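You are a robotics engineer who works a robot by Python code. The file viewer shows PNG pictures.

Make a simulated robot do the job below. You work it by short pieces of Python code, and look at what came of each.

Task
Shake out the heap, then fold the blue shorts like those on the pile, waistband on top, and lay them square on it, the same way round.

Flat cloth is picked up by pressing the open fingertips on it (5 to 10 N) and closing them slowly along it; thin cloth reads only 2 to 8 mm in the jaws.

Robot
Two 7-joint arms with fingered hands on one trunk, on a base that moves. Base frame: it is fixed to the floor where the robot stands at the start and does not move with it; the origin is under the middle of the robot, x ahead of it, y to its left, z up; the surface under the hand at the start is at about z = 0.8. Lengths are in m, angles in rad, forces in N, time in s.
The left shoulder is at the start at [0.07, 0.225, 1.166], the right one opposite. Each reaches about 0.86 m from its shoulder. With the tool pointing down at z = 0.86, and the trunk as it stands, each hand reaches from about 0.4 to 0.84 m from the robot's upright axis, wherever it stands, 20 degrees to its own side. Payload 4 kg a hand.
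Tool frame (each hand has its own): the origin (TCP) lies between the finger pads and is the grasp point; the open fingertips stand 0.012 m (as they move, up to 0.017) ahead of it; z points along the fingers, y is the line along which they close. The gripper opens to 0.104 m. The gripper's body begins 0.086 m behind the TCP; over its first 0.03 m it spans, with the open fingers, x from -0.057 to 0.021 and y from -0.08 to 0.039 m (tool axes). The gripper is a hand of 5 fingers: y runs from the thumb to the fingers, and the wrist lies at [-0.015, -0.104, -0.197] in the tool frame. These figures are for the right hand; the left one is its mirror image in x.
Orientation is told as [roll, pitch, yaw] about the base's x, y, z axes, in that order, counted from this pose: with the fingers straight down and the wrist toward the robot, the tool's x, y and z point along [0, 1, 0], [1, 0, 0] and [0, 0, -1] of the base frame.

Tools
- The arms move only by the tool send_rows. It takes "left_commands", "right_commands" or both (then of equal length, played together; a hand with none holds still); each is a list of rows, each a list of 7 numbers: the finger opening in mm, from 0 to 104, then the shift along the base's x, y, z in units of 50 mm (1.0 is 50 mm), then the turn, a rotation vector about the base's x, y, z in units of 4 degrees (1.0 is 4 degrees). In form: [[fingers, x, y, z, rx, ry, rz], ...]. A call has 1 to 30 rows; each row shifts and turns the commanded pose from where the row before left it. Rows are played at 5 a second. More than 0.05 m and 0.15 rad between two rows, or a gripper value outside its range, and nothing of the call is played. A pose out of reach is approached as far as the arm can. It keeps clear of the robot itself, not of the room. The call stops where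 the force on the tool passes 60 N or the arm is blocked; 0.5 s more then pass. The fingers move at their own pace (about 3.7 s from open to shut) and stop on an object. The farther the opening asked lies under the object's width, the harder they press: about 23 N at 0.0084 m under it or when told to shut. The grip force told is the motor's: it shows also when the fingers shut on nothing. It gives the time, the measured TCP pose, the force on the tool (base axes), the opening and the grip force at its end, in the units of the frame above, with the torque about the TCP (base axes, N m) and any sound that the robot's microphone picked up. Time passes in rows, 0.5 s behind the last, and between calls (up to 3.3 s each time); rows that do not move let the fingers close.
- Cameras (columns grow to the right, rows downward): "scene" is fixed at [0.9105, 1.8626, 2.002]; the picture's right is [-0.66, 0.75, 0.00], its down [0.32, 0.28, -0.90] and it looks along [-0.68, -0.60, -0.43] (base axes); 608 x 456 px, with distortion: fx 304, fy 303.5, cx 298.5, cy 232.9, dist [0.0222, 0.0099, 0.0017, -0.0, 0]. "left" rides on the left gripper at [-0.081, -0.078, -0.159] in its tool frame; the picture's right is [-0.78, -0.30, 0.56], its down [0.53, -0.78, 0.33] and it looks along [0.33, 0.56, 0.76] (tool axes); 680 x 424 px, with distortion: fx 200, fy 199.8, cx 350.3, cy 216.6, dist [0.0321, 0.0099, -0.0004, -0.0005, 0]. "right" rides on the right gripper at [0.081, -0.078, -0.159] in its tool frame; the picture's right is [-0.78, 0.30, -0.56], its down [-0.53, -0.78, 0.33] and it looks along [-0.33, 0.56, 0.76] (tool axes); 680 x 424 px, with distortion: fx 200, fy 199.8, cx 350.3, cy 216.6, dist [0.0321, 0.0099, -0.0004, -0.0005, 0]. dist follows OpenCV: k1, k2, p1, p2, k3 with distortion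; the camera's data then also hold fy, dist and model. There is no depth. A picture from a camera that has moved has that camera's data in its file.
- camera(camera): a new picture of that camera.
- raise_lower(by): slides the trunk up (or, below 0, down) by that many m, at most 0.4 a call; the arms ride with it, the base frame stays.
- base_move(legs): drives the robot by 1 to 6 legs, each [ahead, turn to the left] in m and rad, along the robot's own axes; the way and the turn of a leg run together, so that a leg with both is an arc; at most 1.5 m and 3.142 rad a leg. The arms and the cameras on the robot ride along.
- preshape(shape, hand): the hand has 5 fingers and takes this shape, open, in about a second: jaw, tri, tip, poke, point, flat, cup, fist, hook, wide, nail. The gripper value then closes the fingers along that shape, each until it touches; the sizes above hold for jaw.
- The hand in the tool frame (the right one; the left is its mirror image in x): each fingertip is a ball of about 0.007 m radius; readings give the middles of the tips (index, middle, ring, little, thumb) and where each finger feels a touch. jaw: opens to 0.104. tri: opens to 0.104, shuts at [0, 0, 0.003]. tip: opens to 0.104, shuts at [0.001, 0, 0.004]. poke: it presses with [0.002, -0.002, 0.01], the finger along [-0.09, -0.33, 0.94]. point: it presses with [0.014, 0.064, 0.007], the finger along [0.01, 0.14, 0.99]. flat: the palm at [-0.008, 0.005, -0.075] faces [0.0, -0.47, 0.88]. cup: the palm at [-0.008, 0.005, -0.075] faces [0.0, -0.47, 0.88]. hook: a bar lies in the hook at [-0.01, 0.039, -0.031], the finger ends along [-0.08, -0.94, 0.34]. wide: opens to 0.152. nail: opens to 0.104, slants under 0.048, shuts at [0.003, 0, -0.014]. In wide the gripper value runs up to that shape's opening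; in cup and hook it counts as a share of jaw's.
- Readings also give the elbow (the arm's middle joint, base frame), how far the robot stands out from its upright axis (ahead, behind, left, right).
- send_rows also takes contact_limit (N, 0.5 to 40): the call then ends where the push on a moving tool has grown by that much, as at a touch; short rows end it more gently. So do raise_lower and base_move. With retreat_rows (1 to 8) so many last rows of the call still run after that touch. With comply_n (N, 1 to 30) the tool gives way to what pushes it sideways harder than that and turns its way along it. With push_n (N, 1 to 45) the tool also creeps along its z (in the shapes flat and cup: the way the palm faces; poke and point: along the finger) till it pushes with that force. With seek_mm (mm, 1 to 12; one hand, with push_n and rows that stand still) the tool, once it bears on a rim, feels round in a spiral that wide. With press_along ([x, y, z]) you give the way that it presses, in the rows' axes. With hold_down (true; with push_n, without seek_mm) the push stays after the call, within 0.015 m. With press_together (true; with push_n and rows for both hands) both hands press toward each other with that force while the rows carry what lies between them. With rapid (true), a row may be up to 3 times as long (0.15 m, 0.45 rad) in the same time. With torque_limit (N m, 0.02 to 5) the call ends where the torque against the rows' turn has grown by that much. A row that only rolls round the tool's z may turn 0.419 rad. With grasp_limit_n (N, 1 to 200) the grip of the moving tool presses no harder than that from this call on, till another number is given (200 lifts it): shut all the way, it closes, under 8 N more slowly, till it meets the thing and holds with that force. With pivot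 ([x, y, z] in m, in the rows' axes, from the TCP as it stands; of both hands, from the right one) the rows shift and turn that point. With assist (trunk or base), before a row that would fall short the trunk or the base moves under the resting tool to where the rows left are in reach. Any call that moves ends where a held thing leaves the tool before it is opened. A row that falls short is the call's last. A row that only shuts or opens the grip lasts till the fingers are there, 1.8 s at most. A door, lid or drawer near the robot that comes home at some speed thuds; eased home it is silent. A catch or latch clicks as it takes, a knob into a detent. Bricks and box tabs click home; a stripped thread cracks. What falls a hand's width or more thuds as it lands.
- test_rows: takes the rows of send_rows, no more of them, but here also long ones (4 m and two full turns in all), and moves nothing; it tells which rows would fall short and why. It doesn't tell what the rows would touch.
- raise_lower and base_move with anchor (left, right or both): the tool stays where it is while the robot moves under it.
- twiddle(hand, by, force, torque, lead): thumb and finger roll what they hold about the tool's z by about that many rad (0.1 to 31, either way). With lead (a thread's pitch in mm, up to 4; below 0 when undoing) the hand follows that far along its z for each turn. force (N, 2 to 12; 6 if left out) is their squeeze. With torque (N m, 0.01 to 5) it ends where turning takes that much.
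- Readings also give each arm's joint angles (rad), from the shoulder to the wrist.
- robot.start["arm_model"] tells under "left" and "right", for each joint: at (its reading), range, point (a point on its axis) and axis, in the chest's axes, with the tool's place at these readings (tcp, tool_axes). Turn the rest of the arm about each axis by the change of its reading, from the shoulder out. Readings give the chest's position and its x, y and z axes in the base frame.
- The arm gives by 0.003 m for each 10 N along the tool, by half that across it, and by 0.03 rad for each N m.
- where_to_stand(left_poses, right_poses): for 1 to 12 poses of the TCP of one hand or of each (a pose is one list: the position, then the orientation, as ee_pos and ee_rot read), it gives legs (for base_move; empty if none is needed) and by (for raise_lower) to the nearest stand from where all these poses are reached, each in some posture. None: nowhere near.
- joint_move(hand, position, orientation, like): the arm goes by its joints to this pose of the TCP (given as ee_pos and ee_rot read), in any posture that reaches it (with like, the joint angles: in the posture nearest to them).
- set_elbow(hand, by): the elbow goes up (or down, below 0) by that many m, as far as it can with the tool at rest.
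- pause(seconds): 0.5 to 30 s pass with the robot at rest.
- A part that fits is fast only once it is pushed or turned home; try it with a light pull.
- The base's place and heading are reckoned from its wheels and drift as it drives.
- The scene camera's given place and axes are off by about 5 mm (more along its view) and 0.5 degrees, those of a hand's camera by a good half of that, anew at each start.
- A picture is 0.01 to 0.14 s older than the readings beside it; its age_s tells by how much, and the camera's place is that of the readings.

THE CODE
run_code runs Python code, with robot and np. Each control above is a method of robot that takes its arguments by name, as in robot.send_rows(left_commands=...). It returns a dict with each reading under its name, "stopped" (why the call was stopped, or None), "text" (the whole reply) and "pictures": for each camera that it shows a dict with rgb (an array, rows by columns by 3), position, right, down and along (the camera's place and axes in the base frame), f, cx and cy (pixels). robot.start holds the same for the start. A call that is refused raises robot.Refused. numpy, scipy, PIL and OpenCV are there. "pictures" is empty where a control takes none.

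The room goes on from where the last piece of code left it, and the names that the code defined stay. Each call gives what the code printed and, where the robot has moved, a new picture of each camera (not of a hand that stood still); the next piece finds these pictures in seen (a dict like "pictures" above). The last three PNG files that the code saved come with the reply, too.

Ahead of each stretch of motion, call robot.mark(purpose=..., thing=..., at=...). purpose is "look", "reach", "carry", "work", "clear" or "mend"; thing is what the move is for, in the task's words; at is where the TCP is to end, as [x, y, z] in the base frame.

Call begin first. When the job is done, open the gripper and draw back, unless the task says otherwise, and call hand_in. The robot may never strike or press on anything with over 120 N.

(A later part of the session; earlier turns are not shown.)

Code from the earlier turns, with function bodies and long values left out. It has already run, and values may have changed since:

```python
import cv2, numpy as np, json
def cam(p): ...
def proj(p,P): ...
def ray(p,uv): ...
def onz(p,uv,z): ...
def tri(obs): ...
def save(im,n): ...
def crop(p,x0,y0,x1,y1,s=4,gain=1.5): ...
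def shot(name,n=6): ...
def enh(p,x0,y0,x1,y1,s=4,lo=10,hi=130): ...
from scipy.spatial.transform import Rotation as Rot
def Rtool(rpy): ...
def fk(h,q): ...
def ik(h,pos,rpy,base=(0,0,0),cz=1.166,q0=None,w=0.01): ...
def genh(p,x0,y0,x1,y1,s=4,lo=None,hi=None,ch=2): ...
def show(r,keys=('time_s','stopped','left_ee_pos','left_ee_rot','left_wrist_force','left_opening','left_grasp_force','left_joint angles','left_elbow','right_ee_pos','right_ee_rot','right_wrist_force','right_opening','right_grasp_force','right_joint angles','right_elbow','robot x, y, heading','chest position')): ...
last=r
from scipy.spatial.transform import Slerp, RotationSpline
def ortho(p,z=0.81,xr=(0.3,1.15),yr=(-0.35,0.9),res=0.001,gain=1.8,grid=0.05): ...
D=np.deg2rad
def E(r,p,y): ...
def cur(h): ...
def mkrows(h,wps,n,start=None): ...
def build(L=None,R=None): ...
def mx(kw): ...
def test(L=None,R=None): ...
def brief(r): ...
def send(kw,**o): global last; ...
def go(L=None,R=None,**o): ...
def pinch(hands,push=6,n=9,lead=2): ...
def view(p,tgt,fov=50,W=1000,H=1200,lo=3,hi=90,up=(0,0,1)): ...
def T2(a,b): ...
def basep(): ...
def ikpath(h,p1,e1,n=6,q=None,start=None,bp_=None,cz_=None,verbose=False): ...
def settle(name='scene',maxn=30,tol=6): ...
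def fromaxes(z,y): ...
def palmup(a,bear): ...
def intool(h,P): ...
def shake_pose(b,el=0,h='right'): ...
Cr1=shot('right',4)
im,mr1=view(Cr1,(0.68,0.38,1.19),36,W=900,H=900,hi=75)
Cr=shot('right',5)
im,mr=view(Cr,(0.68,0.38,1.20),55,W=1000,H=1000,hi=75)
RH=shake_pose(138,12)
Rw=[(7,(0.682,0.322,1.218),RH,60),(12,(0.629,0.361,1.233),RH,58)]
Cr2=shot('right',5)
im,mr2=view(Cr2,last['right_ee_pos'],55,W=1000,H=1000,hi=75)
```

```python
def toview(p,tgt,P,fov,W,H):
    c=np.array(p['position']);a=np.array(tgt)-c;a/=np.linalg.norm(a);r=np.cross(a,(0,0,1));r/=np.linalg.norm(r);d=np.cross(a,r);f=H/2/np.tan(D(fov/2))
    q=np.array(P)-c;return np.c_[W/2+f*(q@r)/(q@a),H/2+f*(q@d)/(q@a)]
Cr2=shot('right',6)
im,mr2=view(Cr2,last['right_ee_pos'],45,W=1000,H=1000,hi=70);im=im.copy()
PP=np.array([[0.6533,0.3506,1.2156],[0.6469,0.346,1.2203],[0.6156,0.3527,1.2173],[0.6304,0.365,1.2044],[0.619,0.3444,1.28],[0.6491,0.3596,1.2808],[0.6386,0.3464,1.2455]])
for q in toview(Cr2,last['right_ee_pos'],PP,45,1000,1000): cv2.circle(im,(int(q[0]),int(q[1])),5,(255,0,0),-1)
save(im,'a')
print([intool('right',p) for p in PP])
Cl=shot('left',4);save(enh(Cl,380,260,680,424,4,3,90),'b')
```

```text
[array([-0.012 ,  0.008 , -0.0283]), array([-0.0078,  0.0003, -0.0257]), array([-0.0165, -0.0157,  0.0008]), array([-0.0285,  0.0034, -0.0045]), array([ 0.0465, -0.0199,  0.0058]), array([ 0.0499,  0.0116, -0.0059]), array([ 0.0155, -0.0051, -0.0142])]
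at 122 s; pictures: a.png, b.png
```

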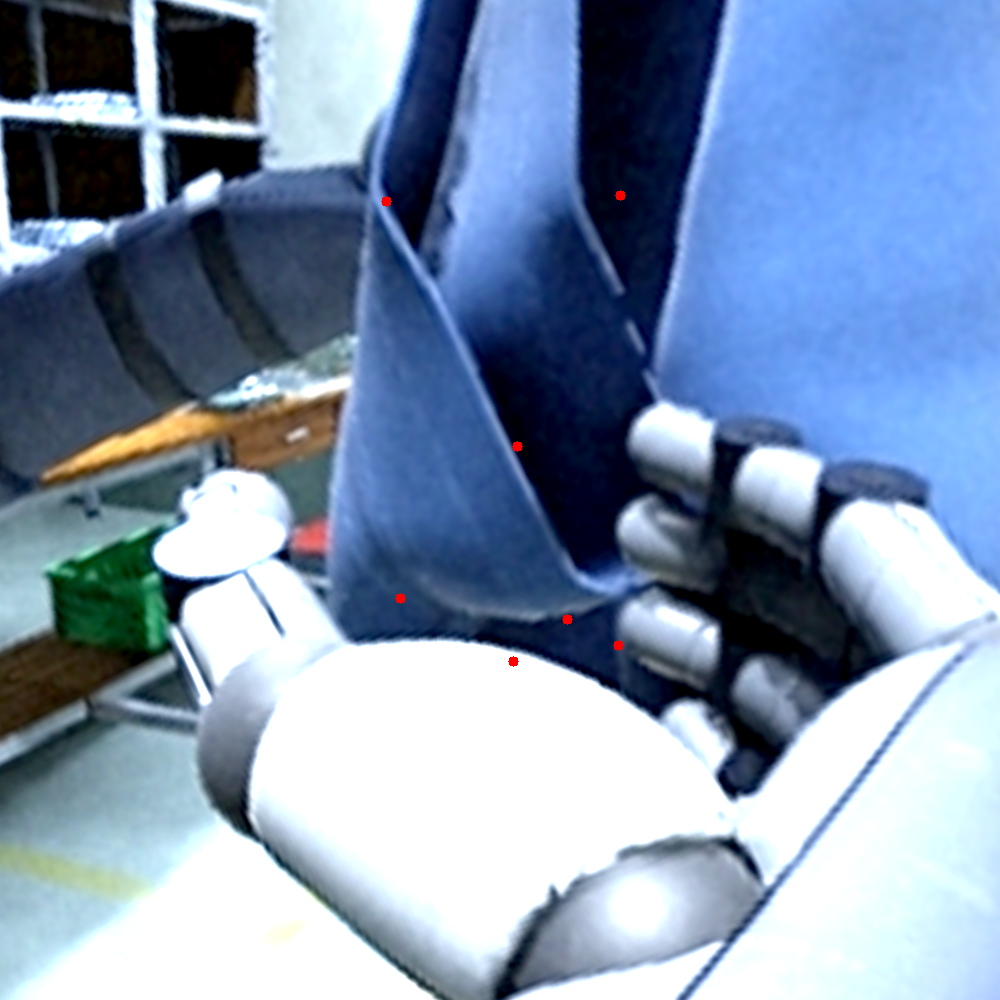

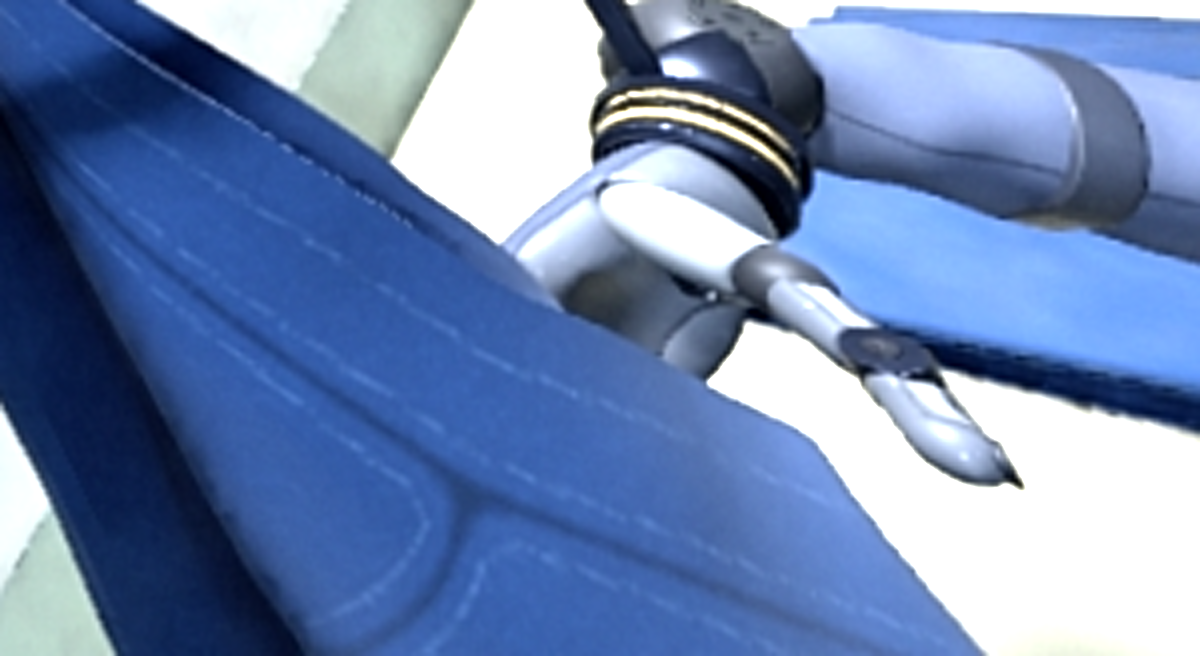

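```python
im=enh(Cl,380,260,680,424,4,3,90).copy()
for uv,col in [((380,190),(255,0,0)),((600,585),(0,255,0)),((430,0),(255,255,0))]:
    c,v=ray(Cr2,mr2(uv));v=v[0]
    for d in np.arange(0.15,0.29,0.02):
        X=c+v*d;p=proj(Cl,X)[0]
        print(uv,round(d,2),X,intool('right',X))
        q=((p-[380,260]+0.5)*4).astype(int);cv2.circle(im,tuple(int(t) for t in q),3,col,-1);cv2.putText(im,'%.2f'%d,(int(q[0])+4,int(q[1])),0,0.4,col,1)
q=((proj(Cl,np.array(last['right_ee_pos'])+Rtool(last['right_ee_rot'])@last['right_fingertips'][4])[0]-[380,260]+0.5)*4).astype(int);cv2.circle(im,tuple(int(t) for t in q),4,(255,0,255),-1)
save(im,'a')
save(enh(Cr2,20,20,460,330,3.2,3,70),'b')
save(enh(Cl,270,170,470,330,6,3,70),'c')
```

```text
(380, 190) 0.15 [0.6321 0.3189 1.2812] [ 0.0532 -0.03   -0.0201]
(380, 190) 0.17 [0.6224 0.3365 1.2815] [ 0.0496 -0.0235 -0.0016]
(380, 190) 0.19 [0.6128 0.354  1.2817] [ 0.0459 -0.0169  0.017 ]
(380, 190) 0.21 [0.6031 0.3715 1.2819] [ 0.0423 -0.0104  0.0355]
(380, 190) 0.23 [0.5935 0.389  1.2822] [ 0.0387 -0.0039  0.0541]
(380, 190) 0.25 [0.5838 0.4065 1.2824] [0.035  0.0026 0.0726]
(380, 190) 0.27 [0.5741 0.424  1.2826] [0.0314 0.0091 0.0912]
(600, 585) 0.15 [0.6594 0.3232 1.2339] [ 0.0105 -0.0083 -0.0469]
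(600, 585) 0.17 [0.6533 0.3413 1.2278] [ 0.0012  0.0011 -0.0319]
(600, 585) 0.19 [0.6473 0.3593 1.2217] [-0.0081  0.0105 -0.0169]
(600, 585) 0.21 [0.6413 0.3774 1.2157] [-0.0174  0.0199 -0.0019]
(600, 585) 0.23 [0.6353 0.3955 1.2096] [-0.0268  0.0293  0.0131]
(600, 585) 0.25 [0.6293 0.4136 1.2035] [-0.0361  0.0387  0.028 ]
(600, 585) 0.27 [0.6233 0.4317 1.1974] [-0.0454  0.0481  0.043 ]
(430, 0) 0.15 [0.6384 0.3203 1.3023] [ 0.0746 -0.0248 -0.0195]
(430, 0) 0.17 [0.6296 0.338  1.3054] [ 0.0739 -0.0176 -0.0009]
(430, 0) 0.19 [0.6208 0.3557 1.3084] [ 0.0731 -0.0104  0.0178]
(430, 0) 0.21 [0.612  0.3734 1.3115] [ 0.0723 -0.0032  0.0364]
(430, 0) 0.23 [0.6032 0.3911 1.3145] [0.0715 0.004  0.0551]
(430, 0) 0.25 [0.5943 0.4088 1.3176] [0.0708 0.0112 0.0737]
(430, 0) 0.27 [0.5855 0.4265 1.3206] [0.07   0.0184 0.0923]
at 122 s; pictures: a.png, b.png, c.png
```

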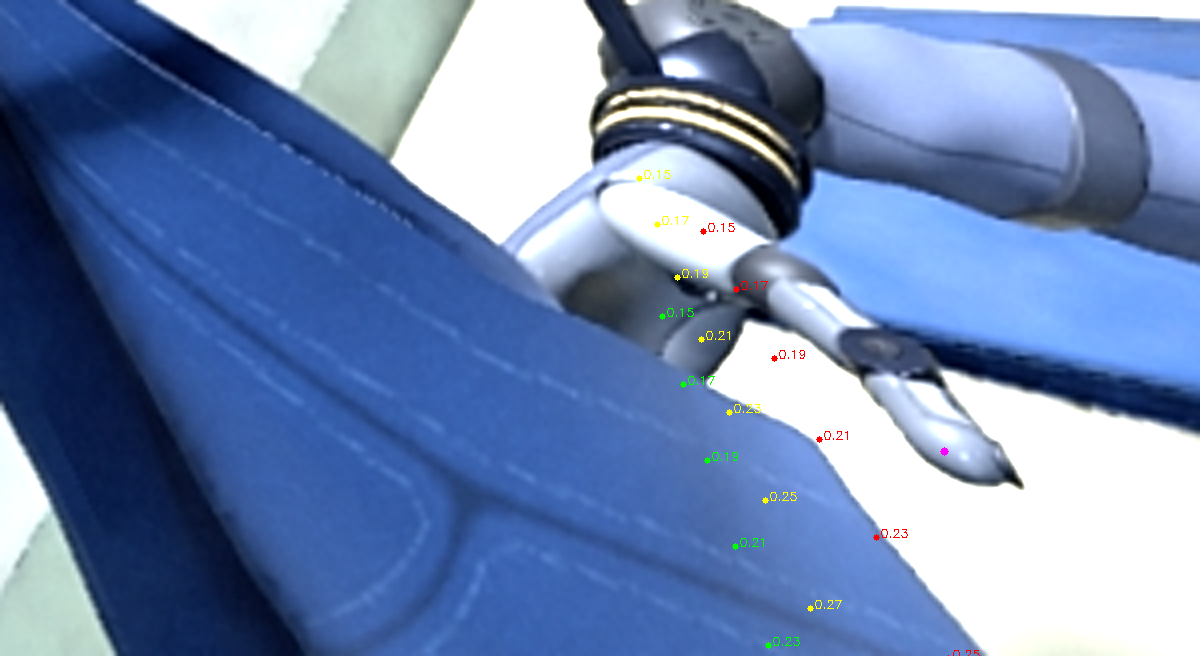

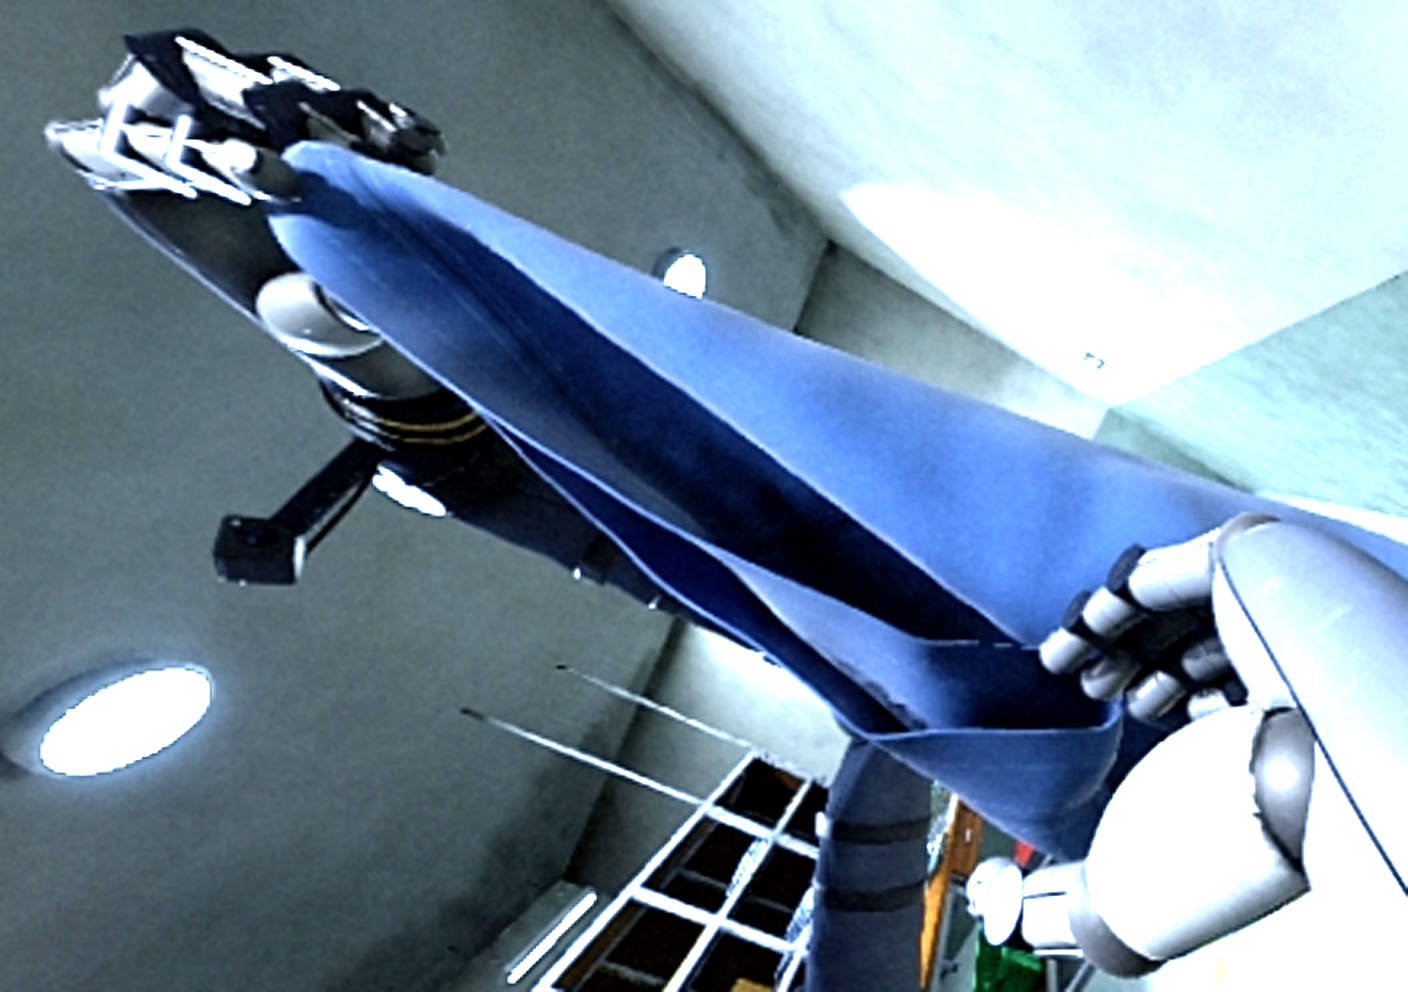

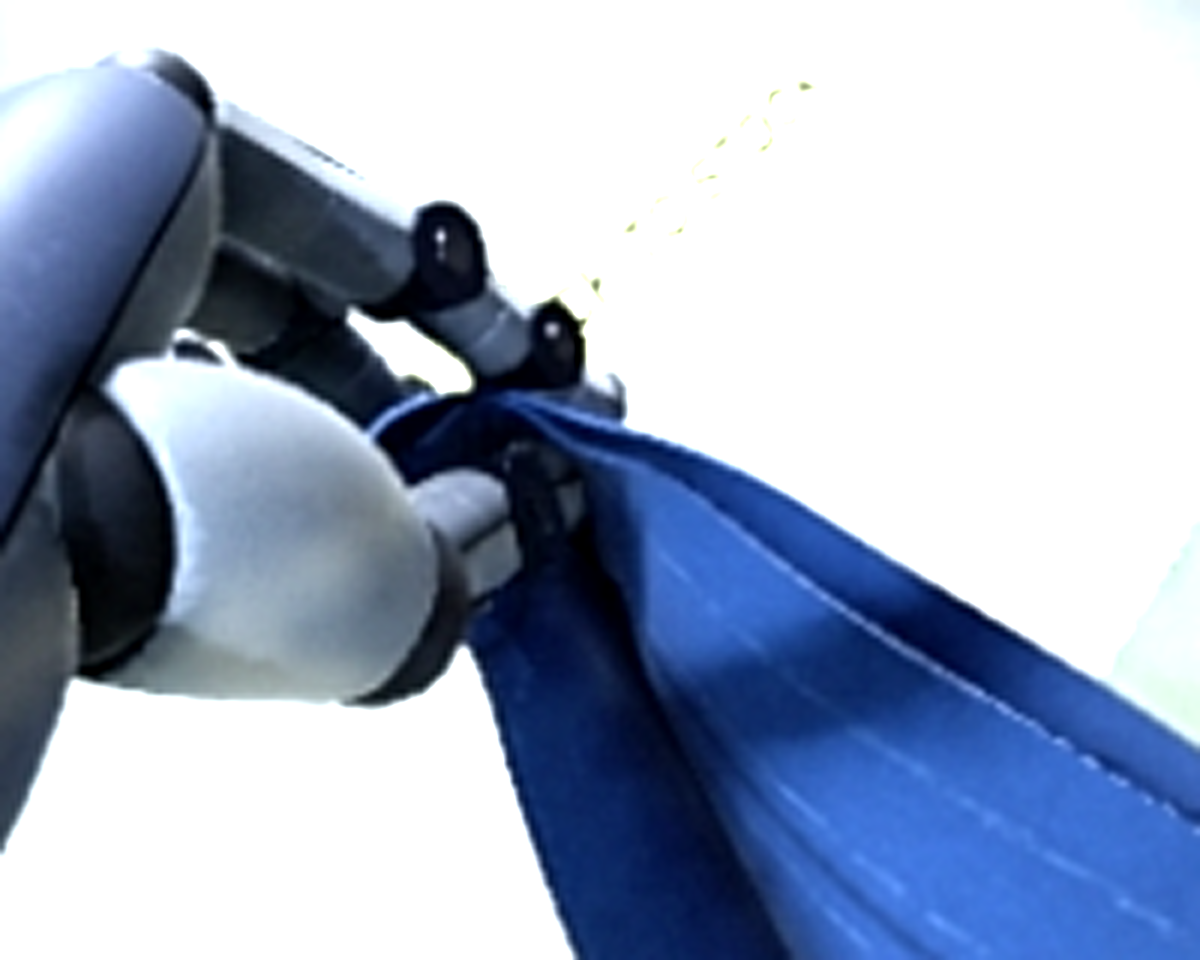

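```python
RH=shake_pose(146,10)
robot.mark(purpose="mend",thing="other waistband corner of the blue shorts",at=[0.685,0.335,1.225])
go(None,[(4,(0.668,0.332,1.227),shake_pose(142,11),68),(7,(0.685,0.335,1.225),RH,76)])
print(settle('right',10))
Cr3=shot('right',5);Cl=shot('left',4)
im,mr3=view(Cr3,last['right_ee_pos'],50,W=1000,H=1000,hi=70);im=im.copy()
for q in toview(Cr3,last['right_ee_pos'],PP,50,1000,1000): cv2.circle(im,(int(q[0]),int(q[1])),5,(255,0,0),-1)
save(im,'a');save(enh(Cl,380,260,680,424,4,3,90),'b')
```

```text
t 124.3 stopped None
left [0.6606, 0.4698, 1.5194] [ -0.3 -45.  -45. ] F [0.5, -1.4, -2.7] open 0.0 grip 22.9 q [1.936, 0.473, -0.506, 1.276, 1.37, -1.408, 0.108] elb [0.462, 0.709, 1.29]
right [0.685, 0.3352, 1.2245] [100.   -0.1  55.9] F [-3.1, -7.2, 3.2] open 0.0775 grip 0.0 q [1.253, 0.119, -0.463, 0.77, -0.892, 1.614, -2.662] elb [0.494, 0.086, 1.081]
   right joints allow a turn about the tool's z of: [0.698, -0.349]
9
at 127 s; pictures: scene, right, a.png, b.png
```

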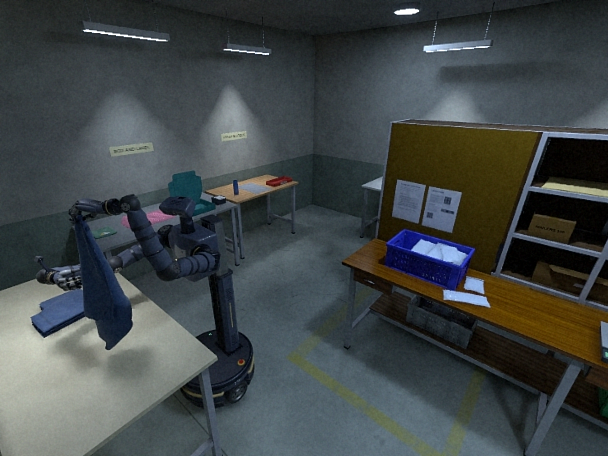

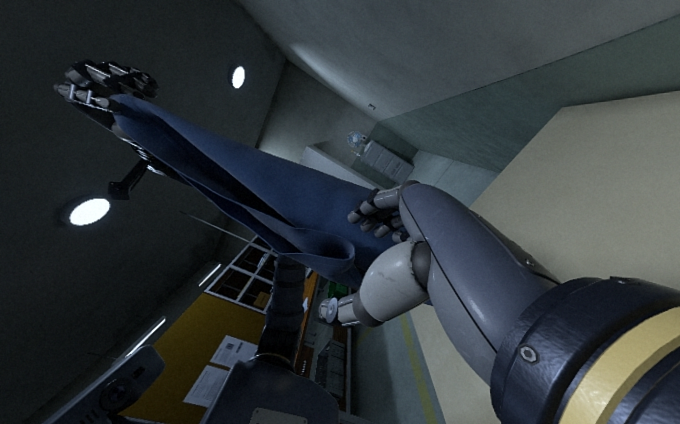

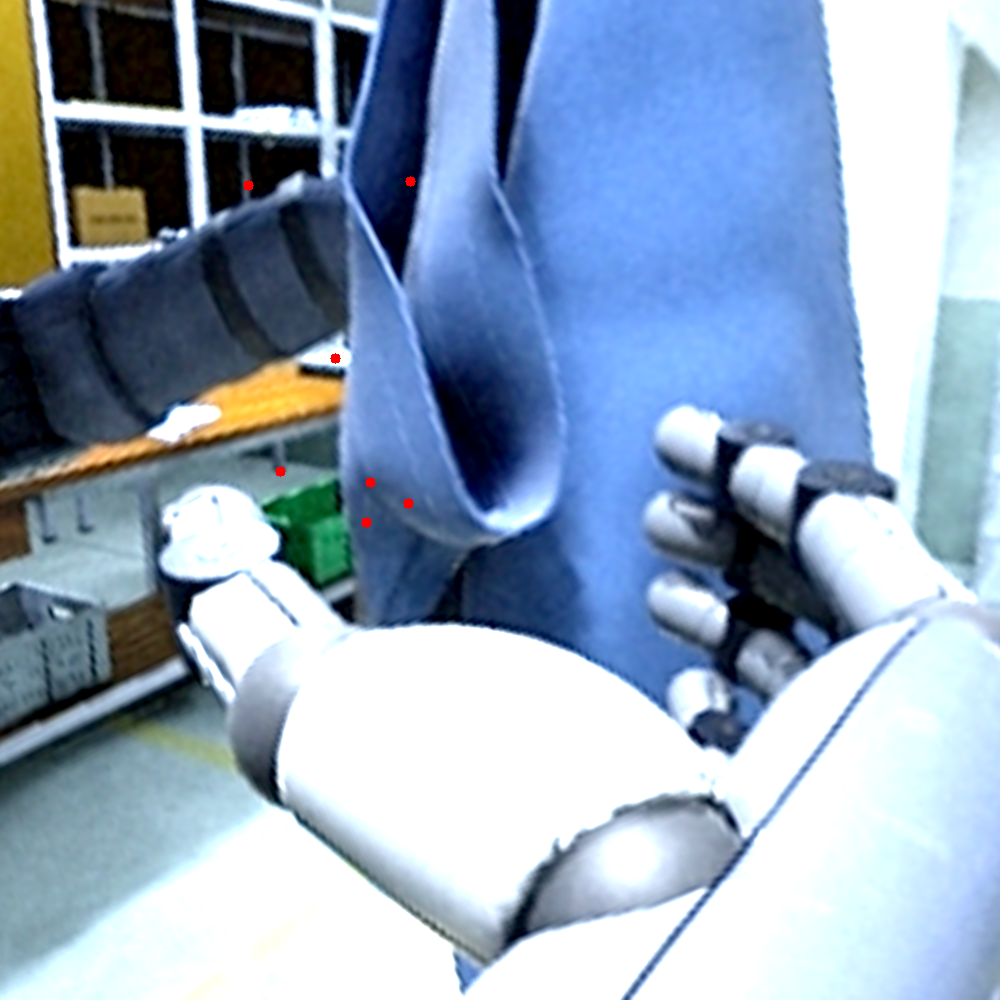

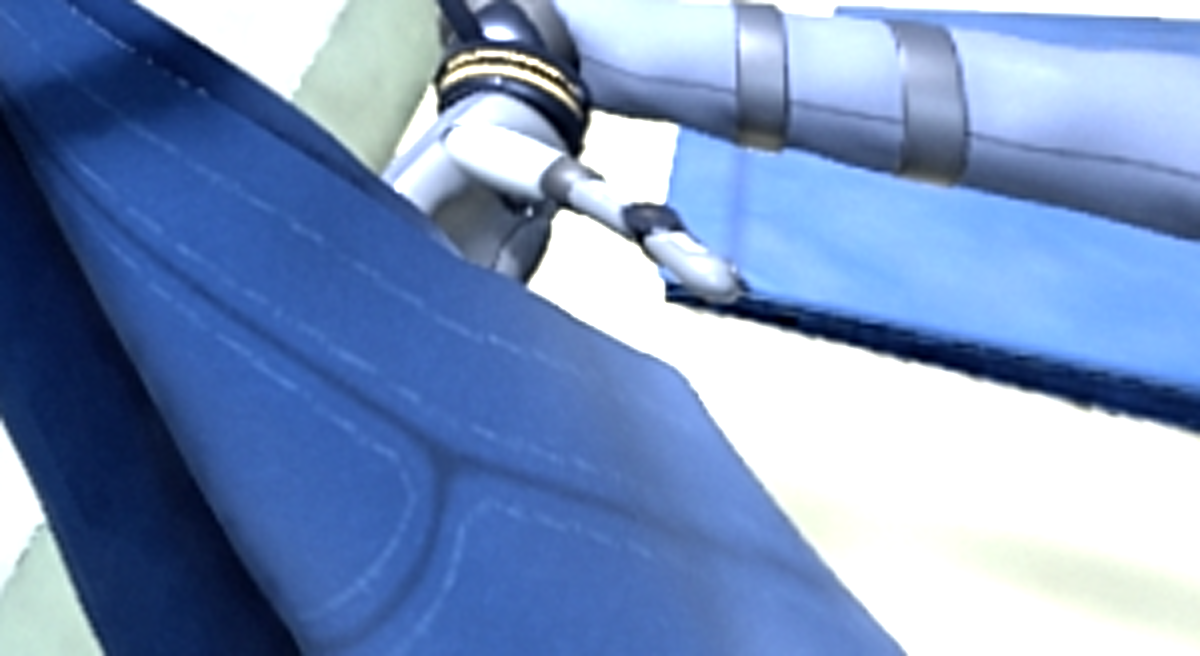

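```python
Cr3=shot('right',4);Cl=shot('left',4)
im,mr3=view(Cr3,last['right_ee_pos'],50,W=1000,H=1000,hi=70);save(im,'a');save(enh(Cl,380,260,680,424,4,3,90),'b')
print('kink',tri([(Cr3,mr3((345,178))[0]),(Cl,(380+683/4-.4,260+375/4-.4))]))
print('kink old',tri([(Cr2,mr2((380,190))[0]),(Cl,(380+812/4-.4,260+442/4-.4))]))
for uv in [(515,530),(563,420),(440,430)]:
    c,v=ray(Cr3,mr3(uv))
    for d in (0.20,0.21,0.22,0.23,0.24): print(uv,d,c+v[0]*d,intool('right',c+v[0]*d))
```

```text
kink (array([0.6269, 0.3675, 1.2819]), [np.float64(0.0009078938423605306), np.float64(0.0009078938423606056)])
kink old (array([0.6033, 0.3726, 1.282 ]), [np.float64(0.0007669449878644028), np.float64(0.0007669449878642597)])
(515, 530) 0.2 [0.6855 0.3397 1.2177] [-0.007   0.004   0.0009]
(515, 530) 0.21 [0.6807 0.348  1.2148] [-0.0114  0.0082  0.0089]
(515, 530) 0.22 [0.6759 0.3562 1.2119] [-0.0158  0.0123  0.0169]
(515, 530) 0.23 [0.6711 0.3645 1.209 ] [-0.0202  0.0164  0.0248]
(515, 530) 0.24 [0.6662 0.3728 1.2061] [-0.0245  0.0206  0.0328]
(563, 420) 0.2 [0.6908 0.3483 1.2377] [0.0125 0.0141 0.0048]
(563, 420) 0.21 [0.6862 0.357  1.2357] [0.0091 0.0187 0.013 ]
(563, 420) 0.22 [0.6816 0.3657 1.2338] [0.0057 0.0234 0.0212]
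(563, 420) 0.23 [0.6771 0.3744 1.2319] [0.0023 0.028  0.0294]
(563, 420) 0.24 [0.6725 0.383  1.23  ] [-0.0011  0.0326  0.0375]
(440, 430) 0.2 [0.6714 0.3362 1.2358] [ 0.0091 -0.0068  0.0136]
(440, 430) 0.21 [0.6658 0.3443 1.2338] [ 0.0056 -0.0032  0.0223]
(440, 430) 0.22 [0.6603 0.3524 1.2318] [0.002  0.0004 0.0309]
(440, 430) 0.23 [0.6548 0.3605 1.2298] [-0.0016  0.004   0.0395]
(440, 430) 0.24 [0.6492 0.3685 1.2278] [-0.0051  0.0076  0.0481]
at 127 s; pictures: a.png, b.png
```

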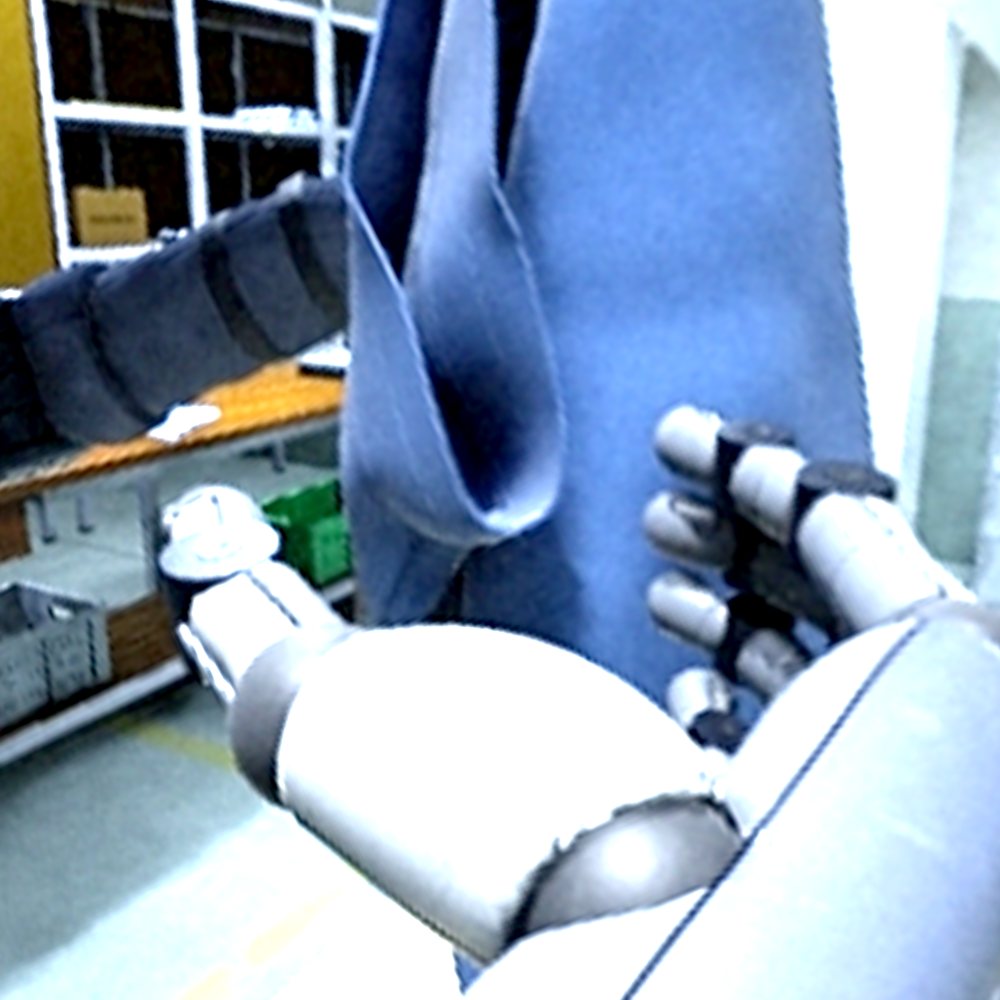

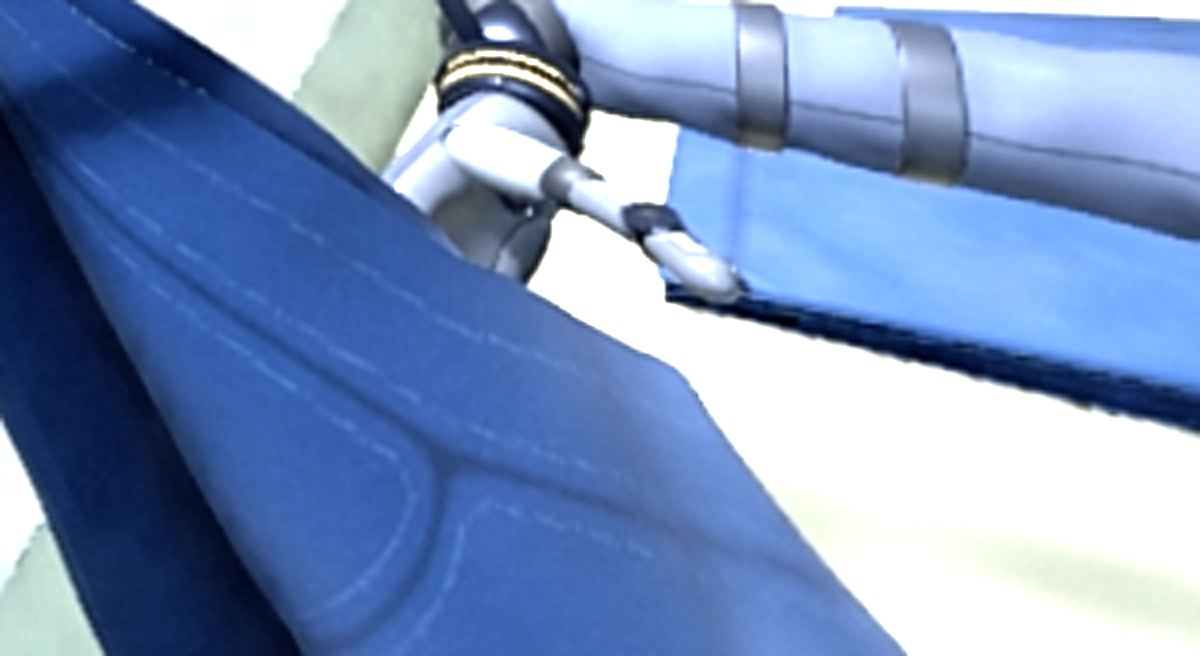

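```python
def fromtool(h,v): return np.array(last[h+'_ee_pos'])+Rtool(last[h+'_ee_rot'])@np.array(v)
w1=fromtool('right',(-0.009,0.017,0.022));w2=fromtool('right',(-0.013,0.014,0.064));print(w1,w2)
robot.mark(purpose="reach",thing="other waistband corner of the blue shorts",at=[float(v) for v in w2])
go(None,[(3,w1,RH,76),(8,w2,RH,66)])
Cr4=shot('right',5);Cl=shot('left',4)
im,mr4=view(Cr4,last['right_ee_pos'],50,W=1000,H=1000,hi=70);save(im,'a');save(enh(Cl,380,260,680,424,4,3,90),'b')
```

```text
[0.6753 0.3623 1.2195] [0.6388 0.3834 1.2228]
t 128.7 stopped None
left [0.6606, 0.4699, 1.5193] [ -0.3 -45.  -45. ] F [0.6, -1.2, -2.7] open 0.0 grip 22.5 q [1.936, 0.473, -0.506, 1.274, 1.37, -1.408, 0.108] elb [0.462, 0.709, 1.29]
right [0.6388, 0.3832, 1.2229] [100.1  -0.1  56.3] F [-0.6, -7.0, 1.0] open 0.069 grip 0.0 q [1.115, 0.113, -0.49, 1.098, -0.923, 1.433, -2.541] elb [0.479, 0.089, 1.038]
   right joints allow a turn about the tool's z of: [1.222, -0.524]
at 132 s; pictures: scene, right, a.png, b.png
```

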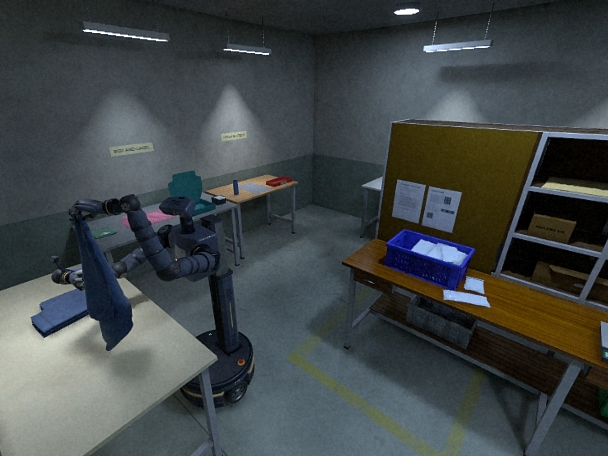

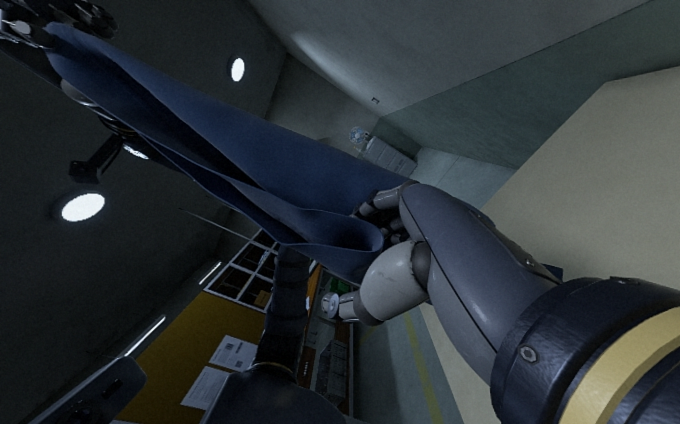

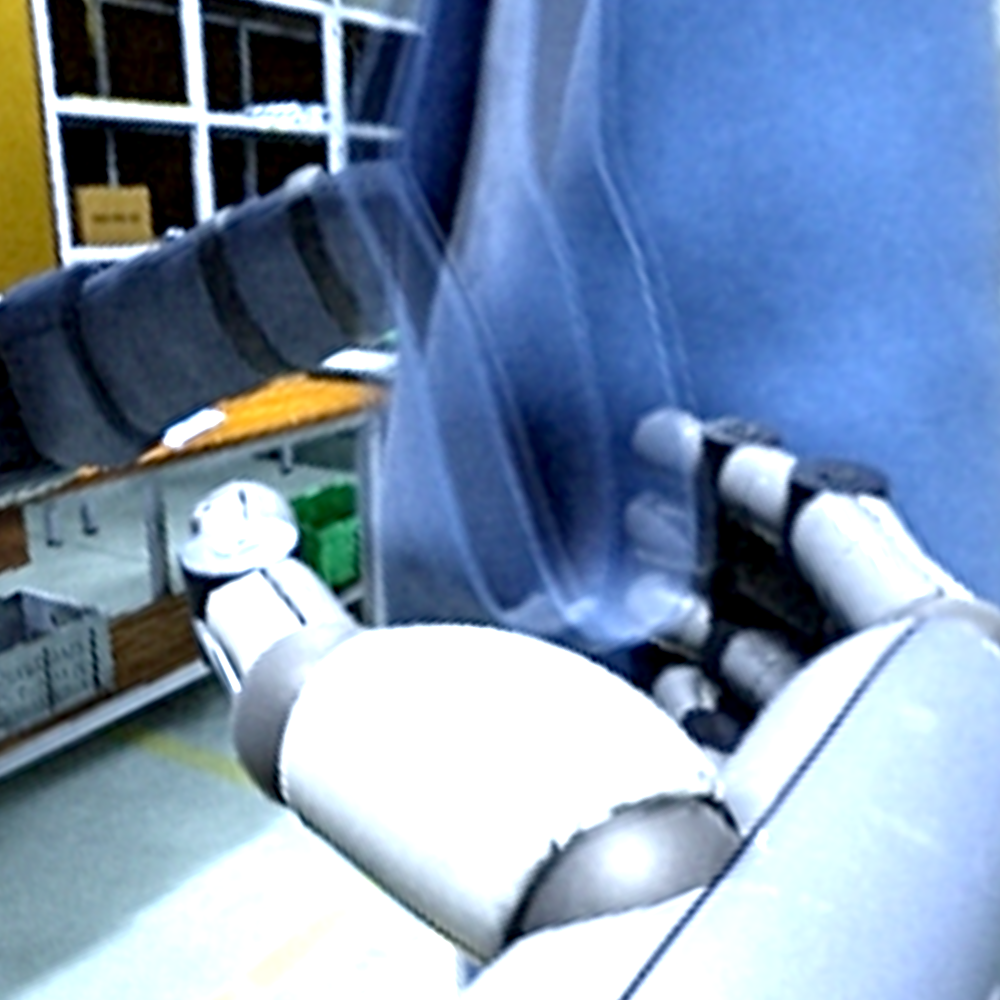

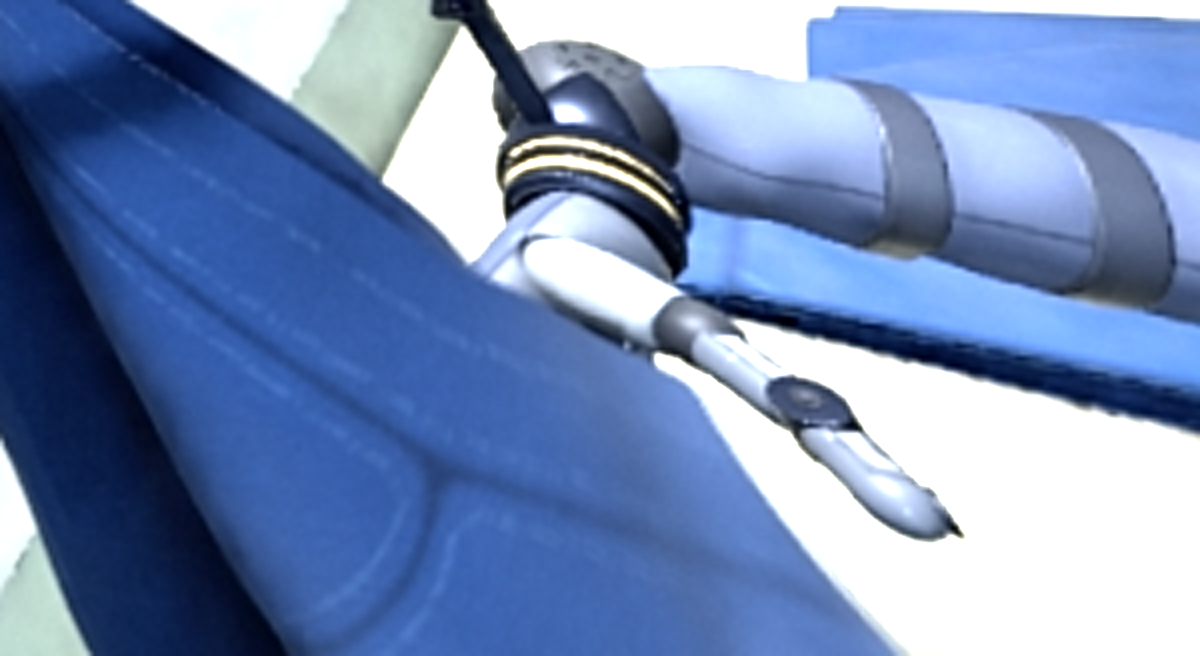

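```python
go(None,[(8,None,None,0),(12,None,None,0)])
print(last['right_fingertips'])
Cr4=shot('right',3)
im,mr4=view(Cr4,last['right_ee_pos'],50,W=1000,H=1000,hi=70);save(im,'a')
```

```text
t 136.6 stopped None
left [0.6606, 0.4698, 1.5193] [ -0.3 -45.  -45. ] F [0.5, -1.3, -2.7] open 0.0 grip 22.8 q [1.936, 0.473, -0.506, 1.276, 1.37, -1.408, 0.108] elb [0.462, 0.709, 1.29]
right [0.6389, 0.3829, 1.223] [100.   -0.1  56.3] F [-0.5, -6.7, 1.0] open 0.0069 grip 22.5 q [1.115, 0.113, -0.489, 1.096, -0.923, 1.435, -2.543] elb [0.479, 0.089, 1.038]
   right joints allow a turn about the tool's z of: [1.222, -0.524]
[[0.0065, 0.013, 0.0041], [-0.0114, 0.0092, 0.003], [-0.0266, 0.0071, 0.0], [-0.0421, 0.0088, -0.0114], [0.0006, 0.0, -0.0004]]
at 138 s; pictures: scene, right, a.png
```

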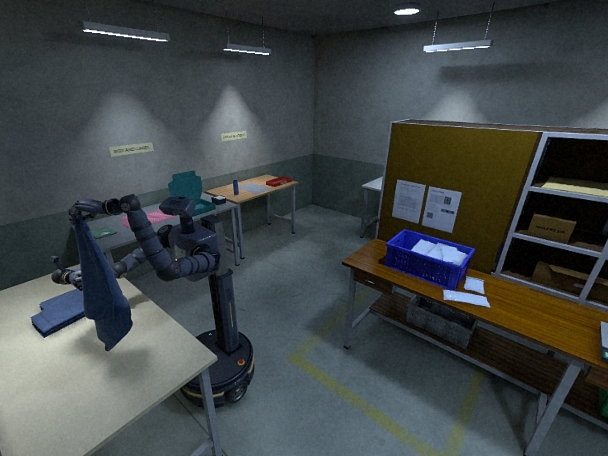

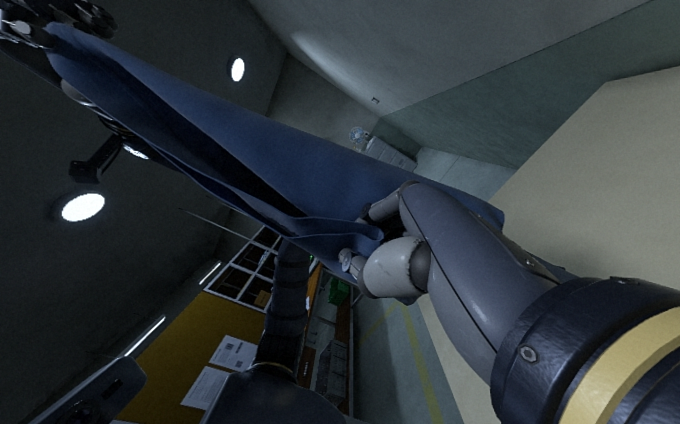

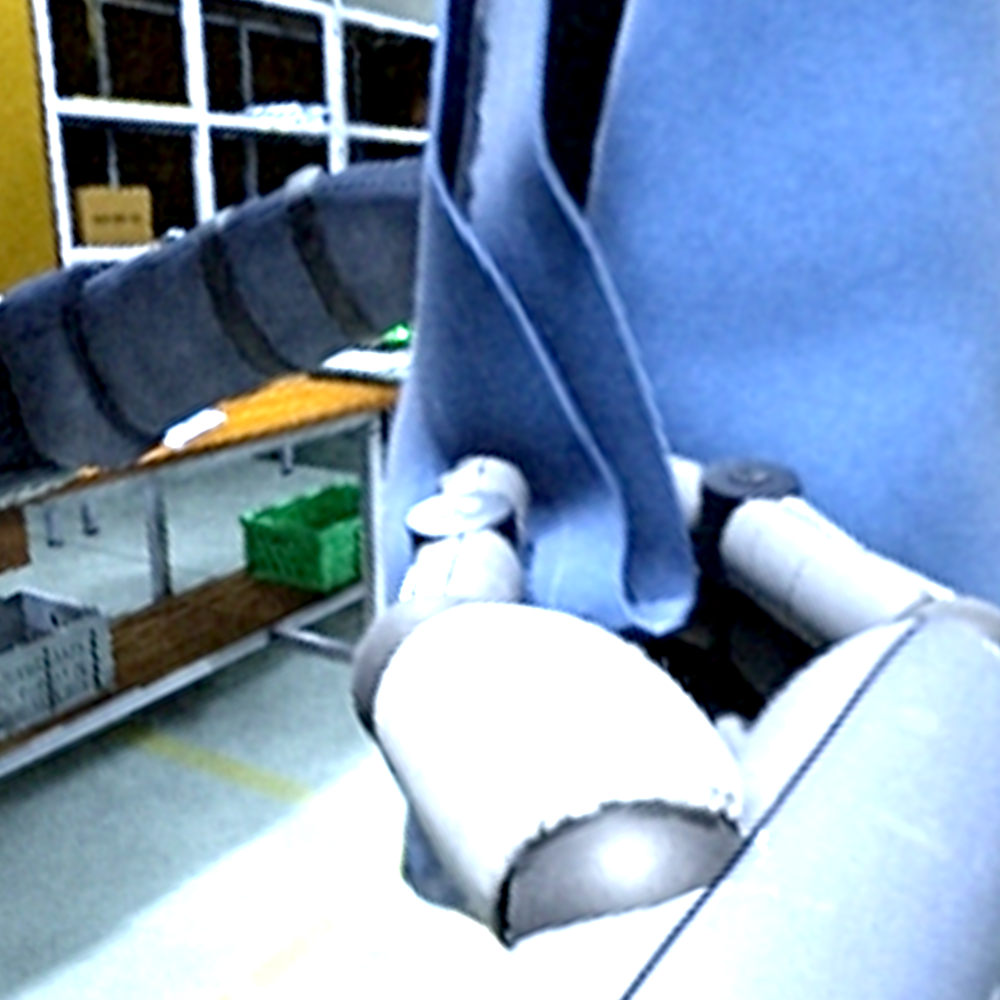

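```python
RLs=E(0,-40,-15);RRs=E(0,-40,15)
print((RRs*cur('right')[1].inv()).magnitude())
Lw=[(10,(0.65,0.555,1.49),E(0,-43,-30),0),(20,(0.66,0.625,1.40),RLs,0)]
Rw=[(10,(0.645,0.32,1.30),None,0),(20,(0.66,0.315,1.40),RRs,0)]
Rw[0]=(10,Rw[0][1],Slerp([0,1],Rot.concatenate([cur('right')[1],RRs]))(0.5),0)
test(Lw,Rw)
def dists(kw):
    pl=np.array(last['left_ee_pos'])+np.cumsum(np.array(kw['left_commands'])[:,1:4],0)*.05
    pr=np.array(last['right_ee_pos'])+np.cumsum(np.array(kw['right_commands'])[:,1:4],0)*.05
    return np.linalg.norm(pl-pr,axis=1)
print(dists(build(Lw,Rw)))
```

```text
2.156646766435936
{'left_commands': (np.float64(0.014), np.float64(0.027)), 'right_commands': (np.float64(0.012), np.float64(0.108))}
every row is in reach
left fingertips at the last pose, as now bent (base frame): [[0.665, 0.607, 1.402], [0.665, 0.635, 1.4], [0.667, 0.652, 1.4], [0.664, 0.667, 1.411], [0.658, 0.62, 1.399]]
right fingertips at the last pose, as now bent (base frame): [[0.671, 0.325, 1.406], [0.671, 0.307, 1.404], [0.671, 0.291, 1.404], [0.668, 0.274, 1.414], [0.659, 0.317, 1.4]]
[0.3067 0.3036 0.3006 0.2982 0.2968 0.2965 0.2973 0.2989 0.3008 0.3022 0.2986 0.295  0.2923 0.2911 0.2917 0.2939 0.2976 0.302  0.3064 0.31  ]
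at 138 s; pictures: scene
```

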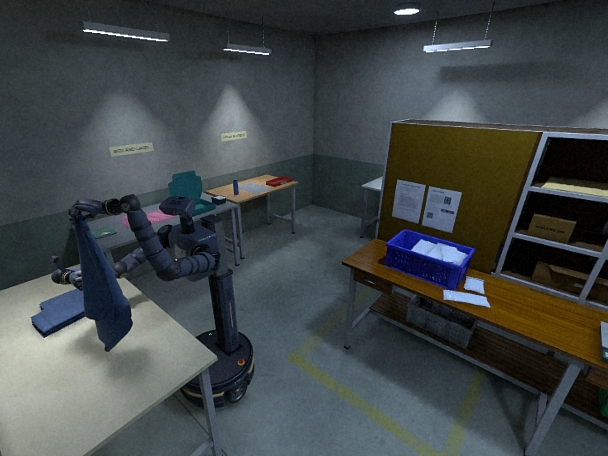

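```python
robot.mark(purpose="work",thing="blue shorts (spread by the waistband to shake out)",at=[0.66,0.315,1.40])
go(Lw,Rw)
Cs=shot('scene',2)
im,ms=view(Cs,(0.66,0.47,1.15),26,hi=100);save(im,'a')
```

```text
t 143.2 stopped None
left [0.6596, 0.6251, 1.3996] [  0.  -39.9 -15. ] F [0.4, -2.7, -0.5] open 0.0 grip 23.1 q [1.695, 0.906, -0.536, 1.761, 1.157, -1.499, 0.417] elb [0.4, 0.822, 1.209]
right [0.6595, 0.3163, 1.4002] [  0.2 -40.6  15.1] F [0.2, -1.8, -3.2] open 0.005 grip 23.5 q [1.981, 0.424, -1.002, 1.737, -2.231, 1.499, -2.204] elb [0.452, -0.003, 1.298]
   left joints allow a turn about the tool's z of: [1.92, -2.967]
   right joints allow a turn about the tool's z of: [2.269, -0.524]
at 144 s; pictures: scene, right, left, a.png
```

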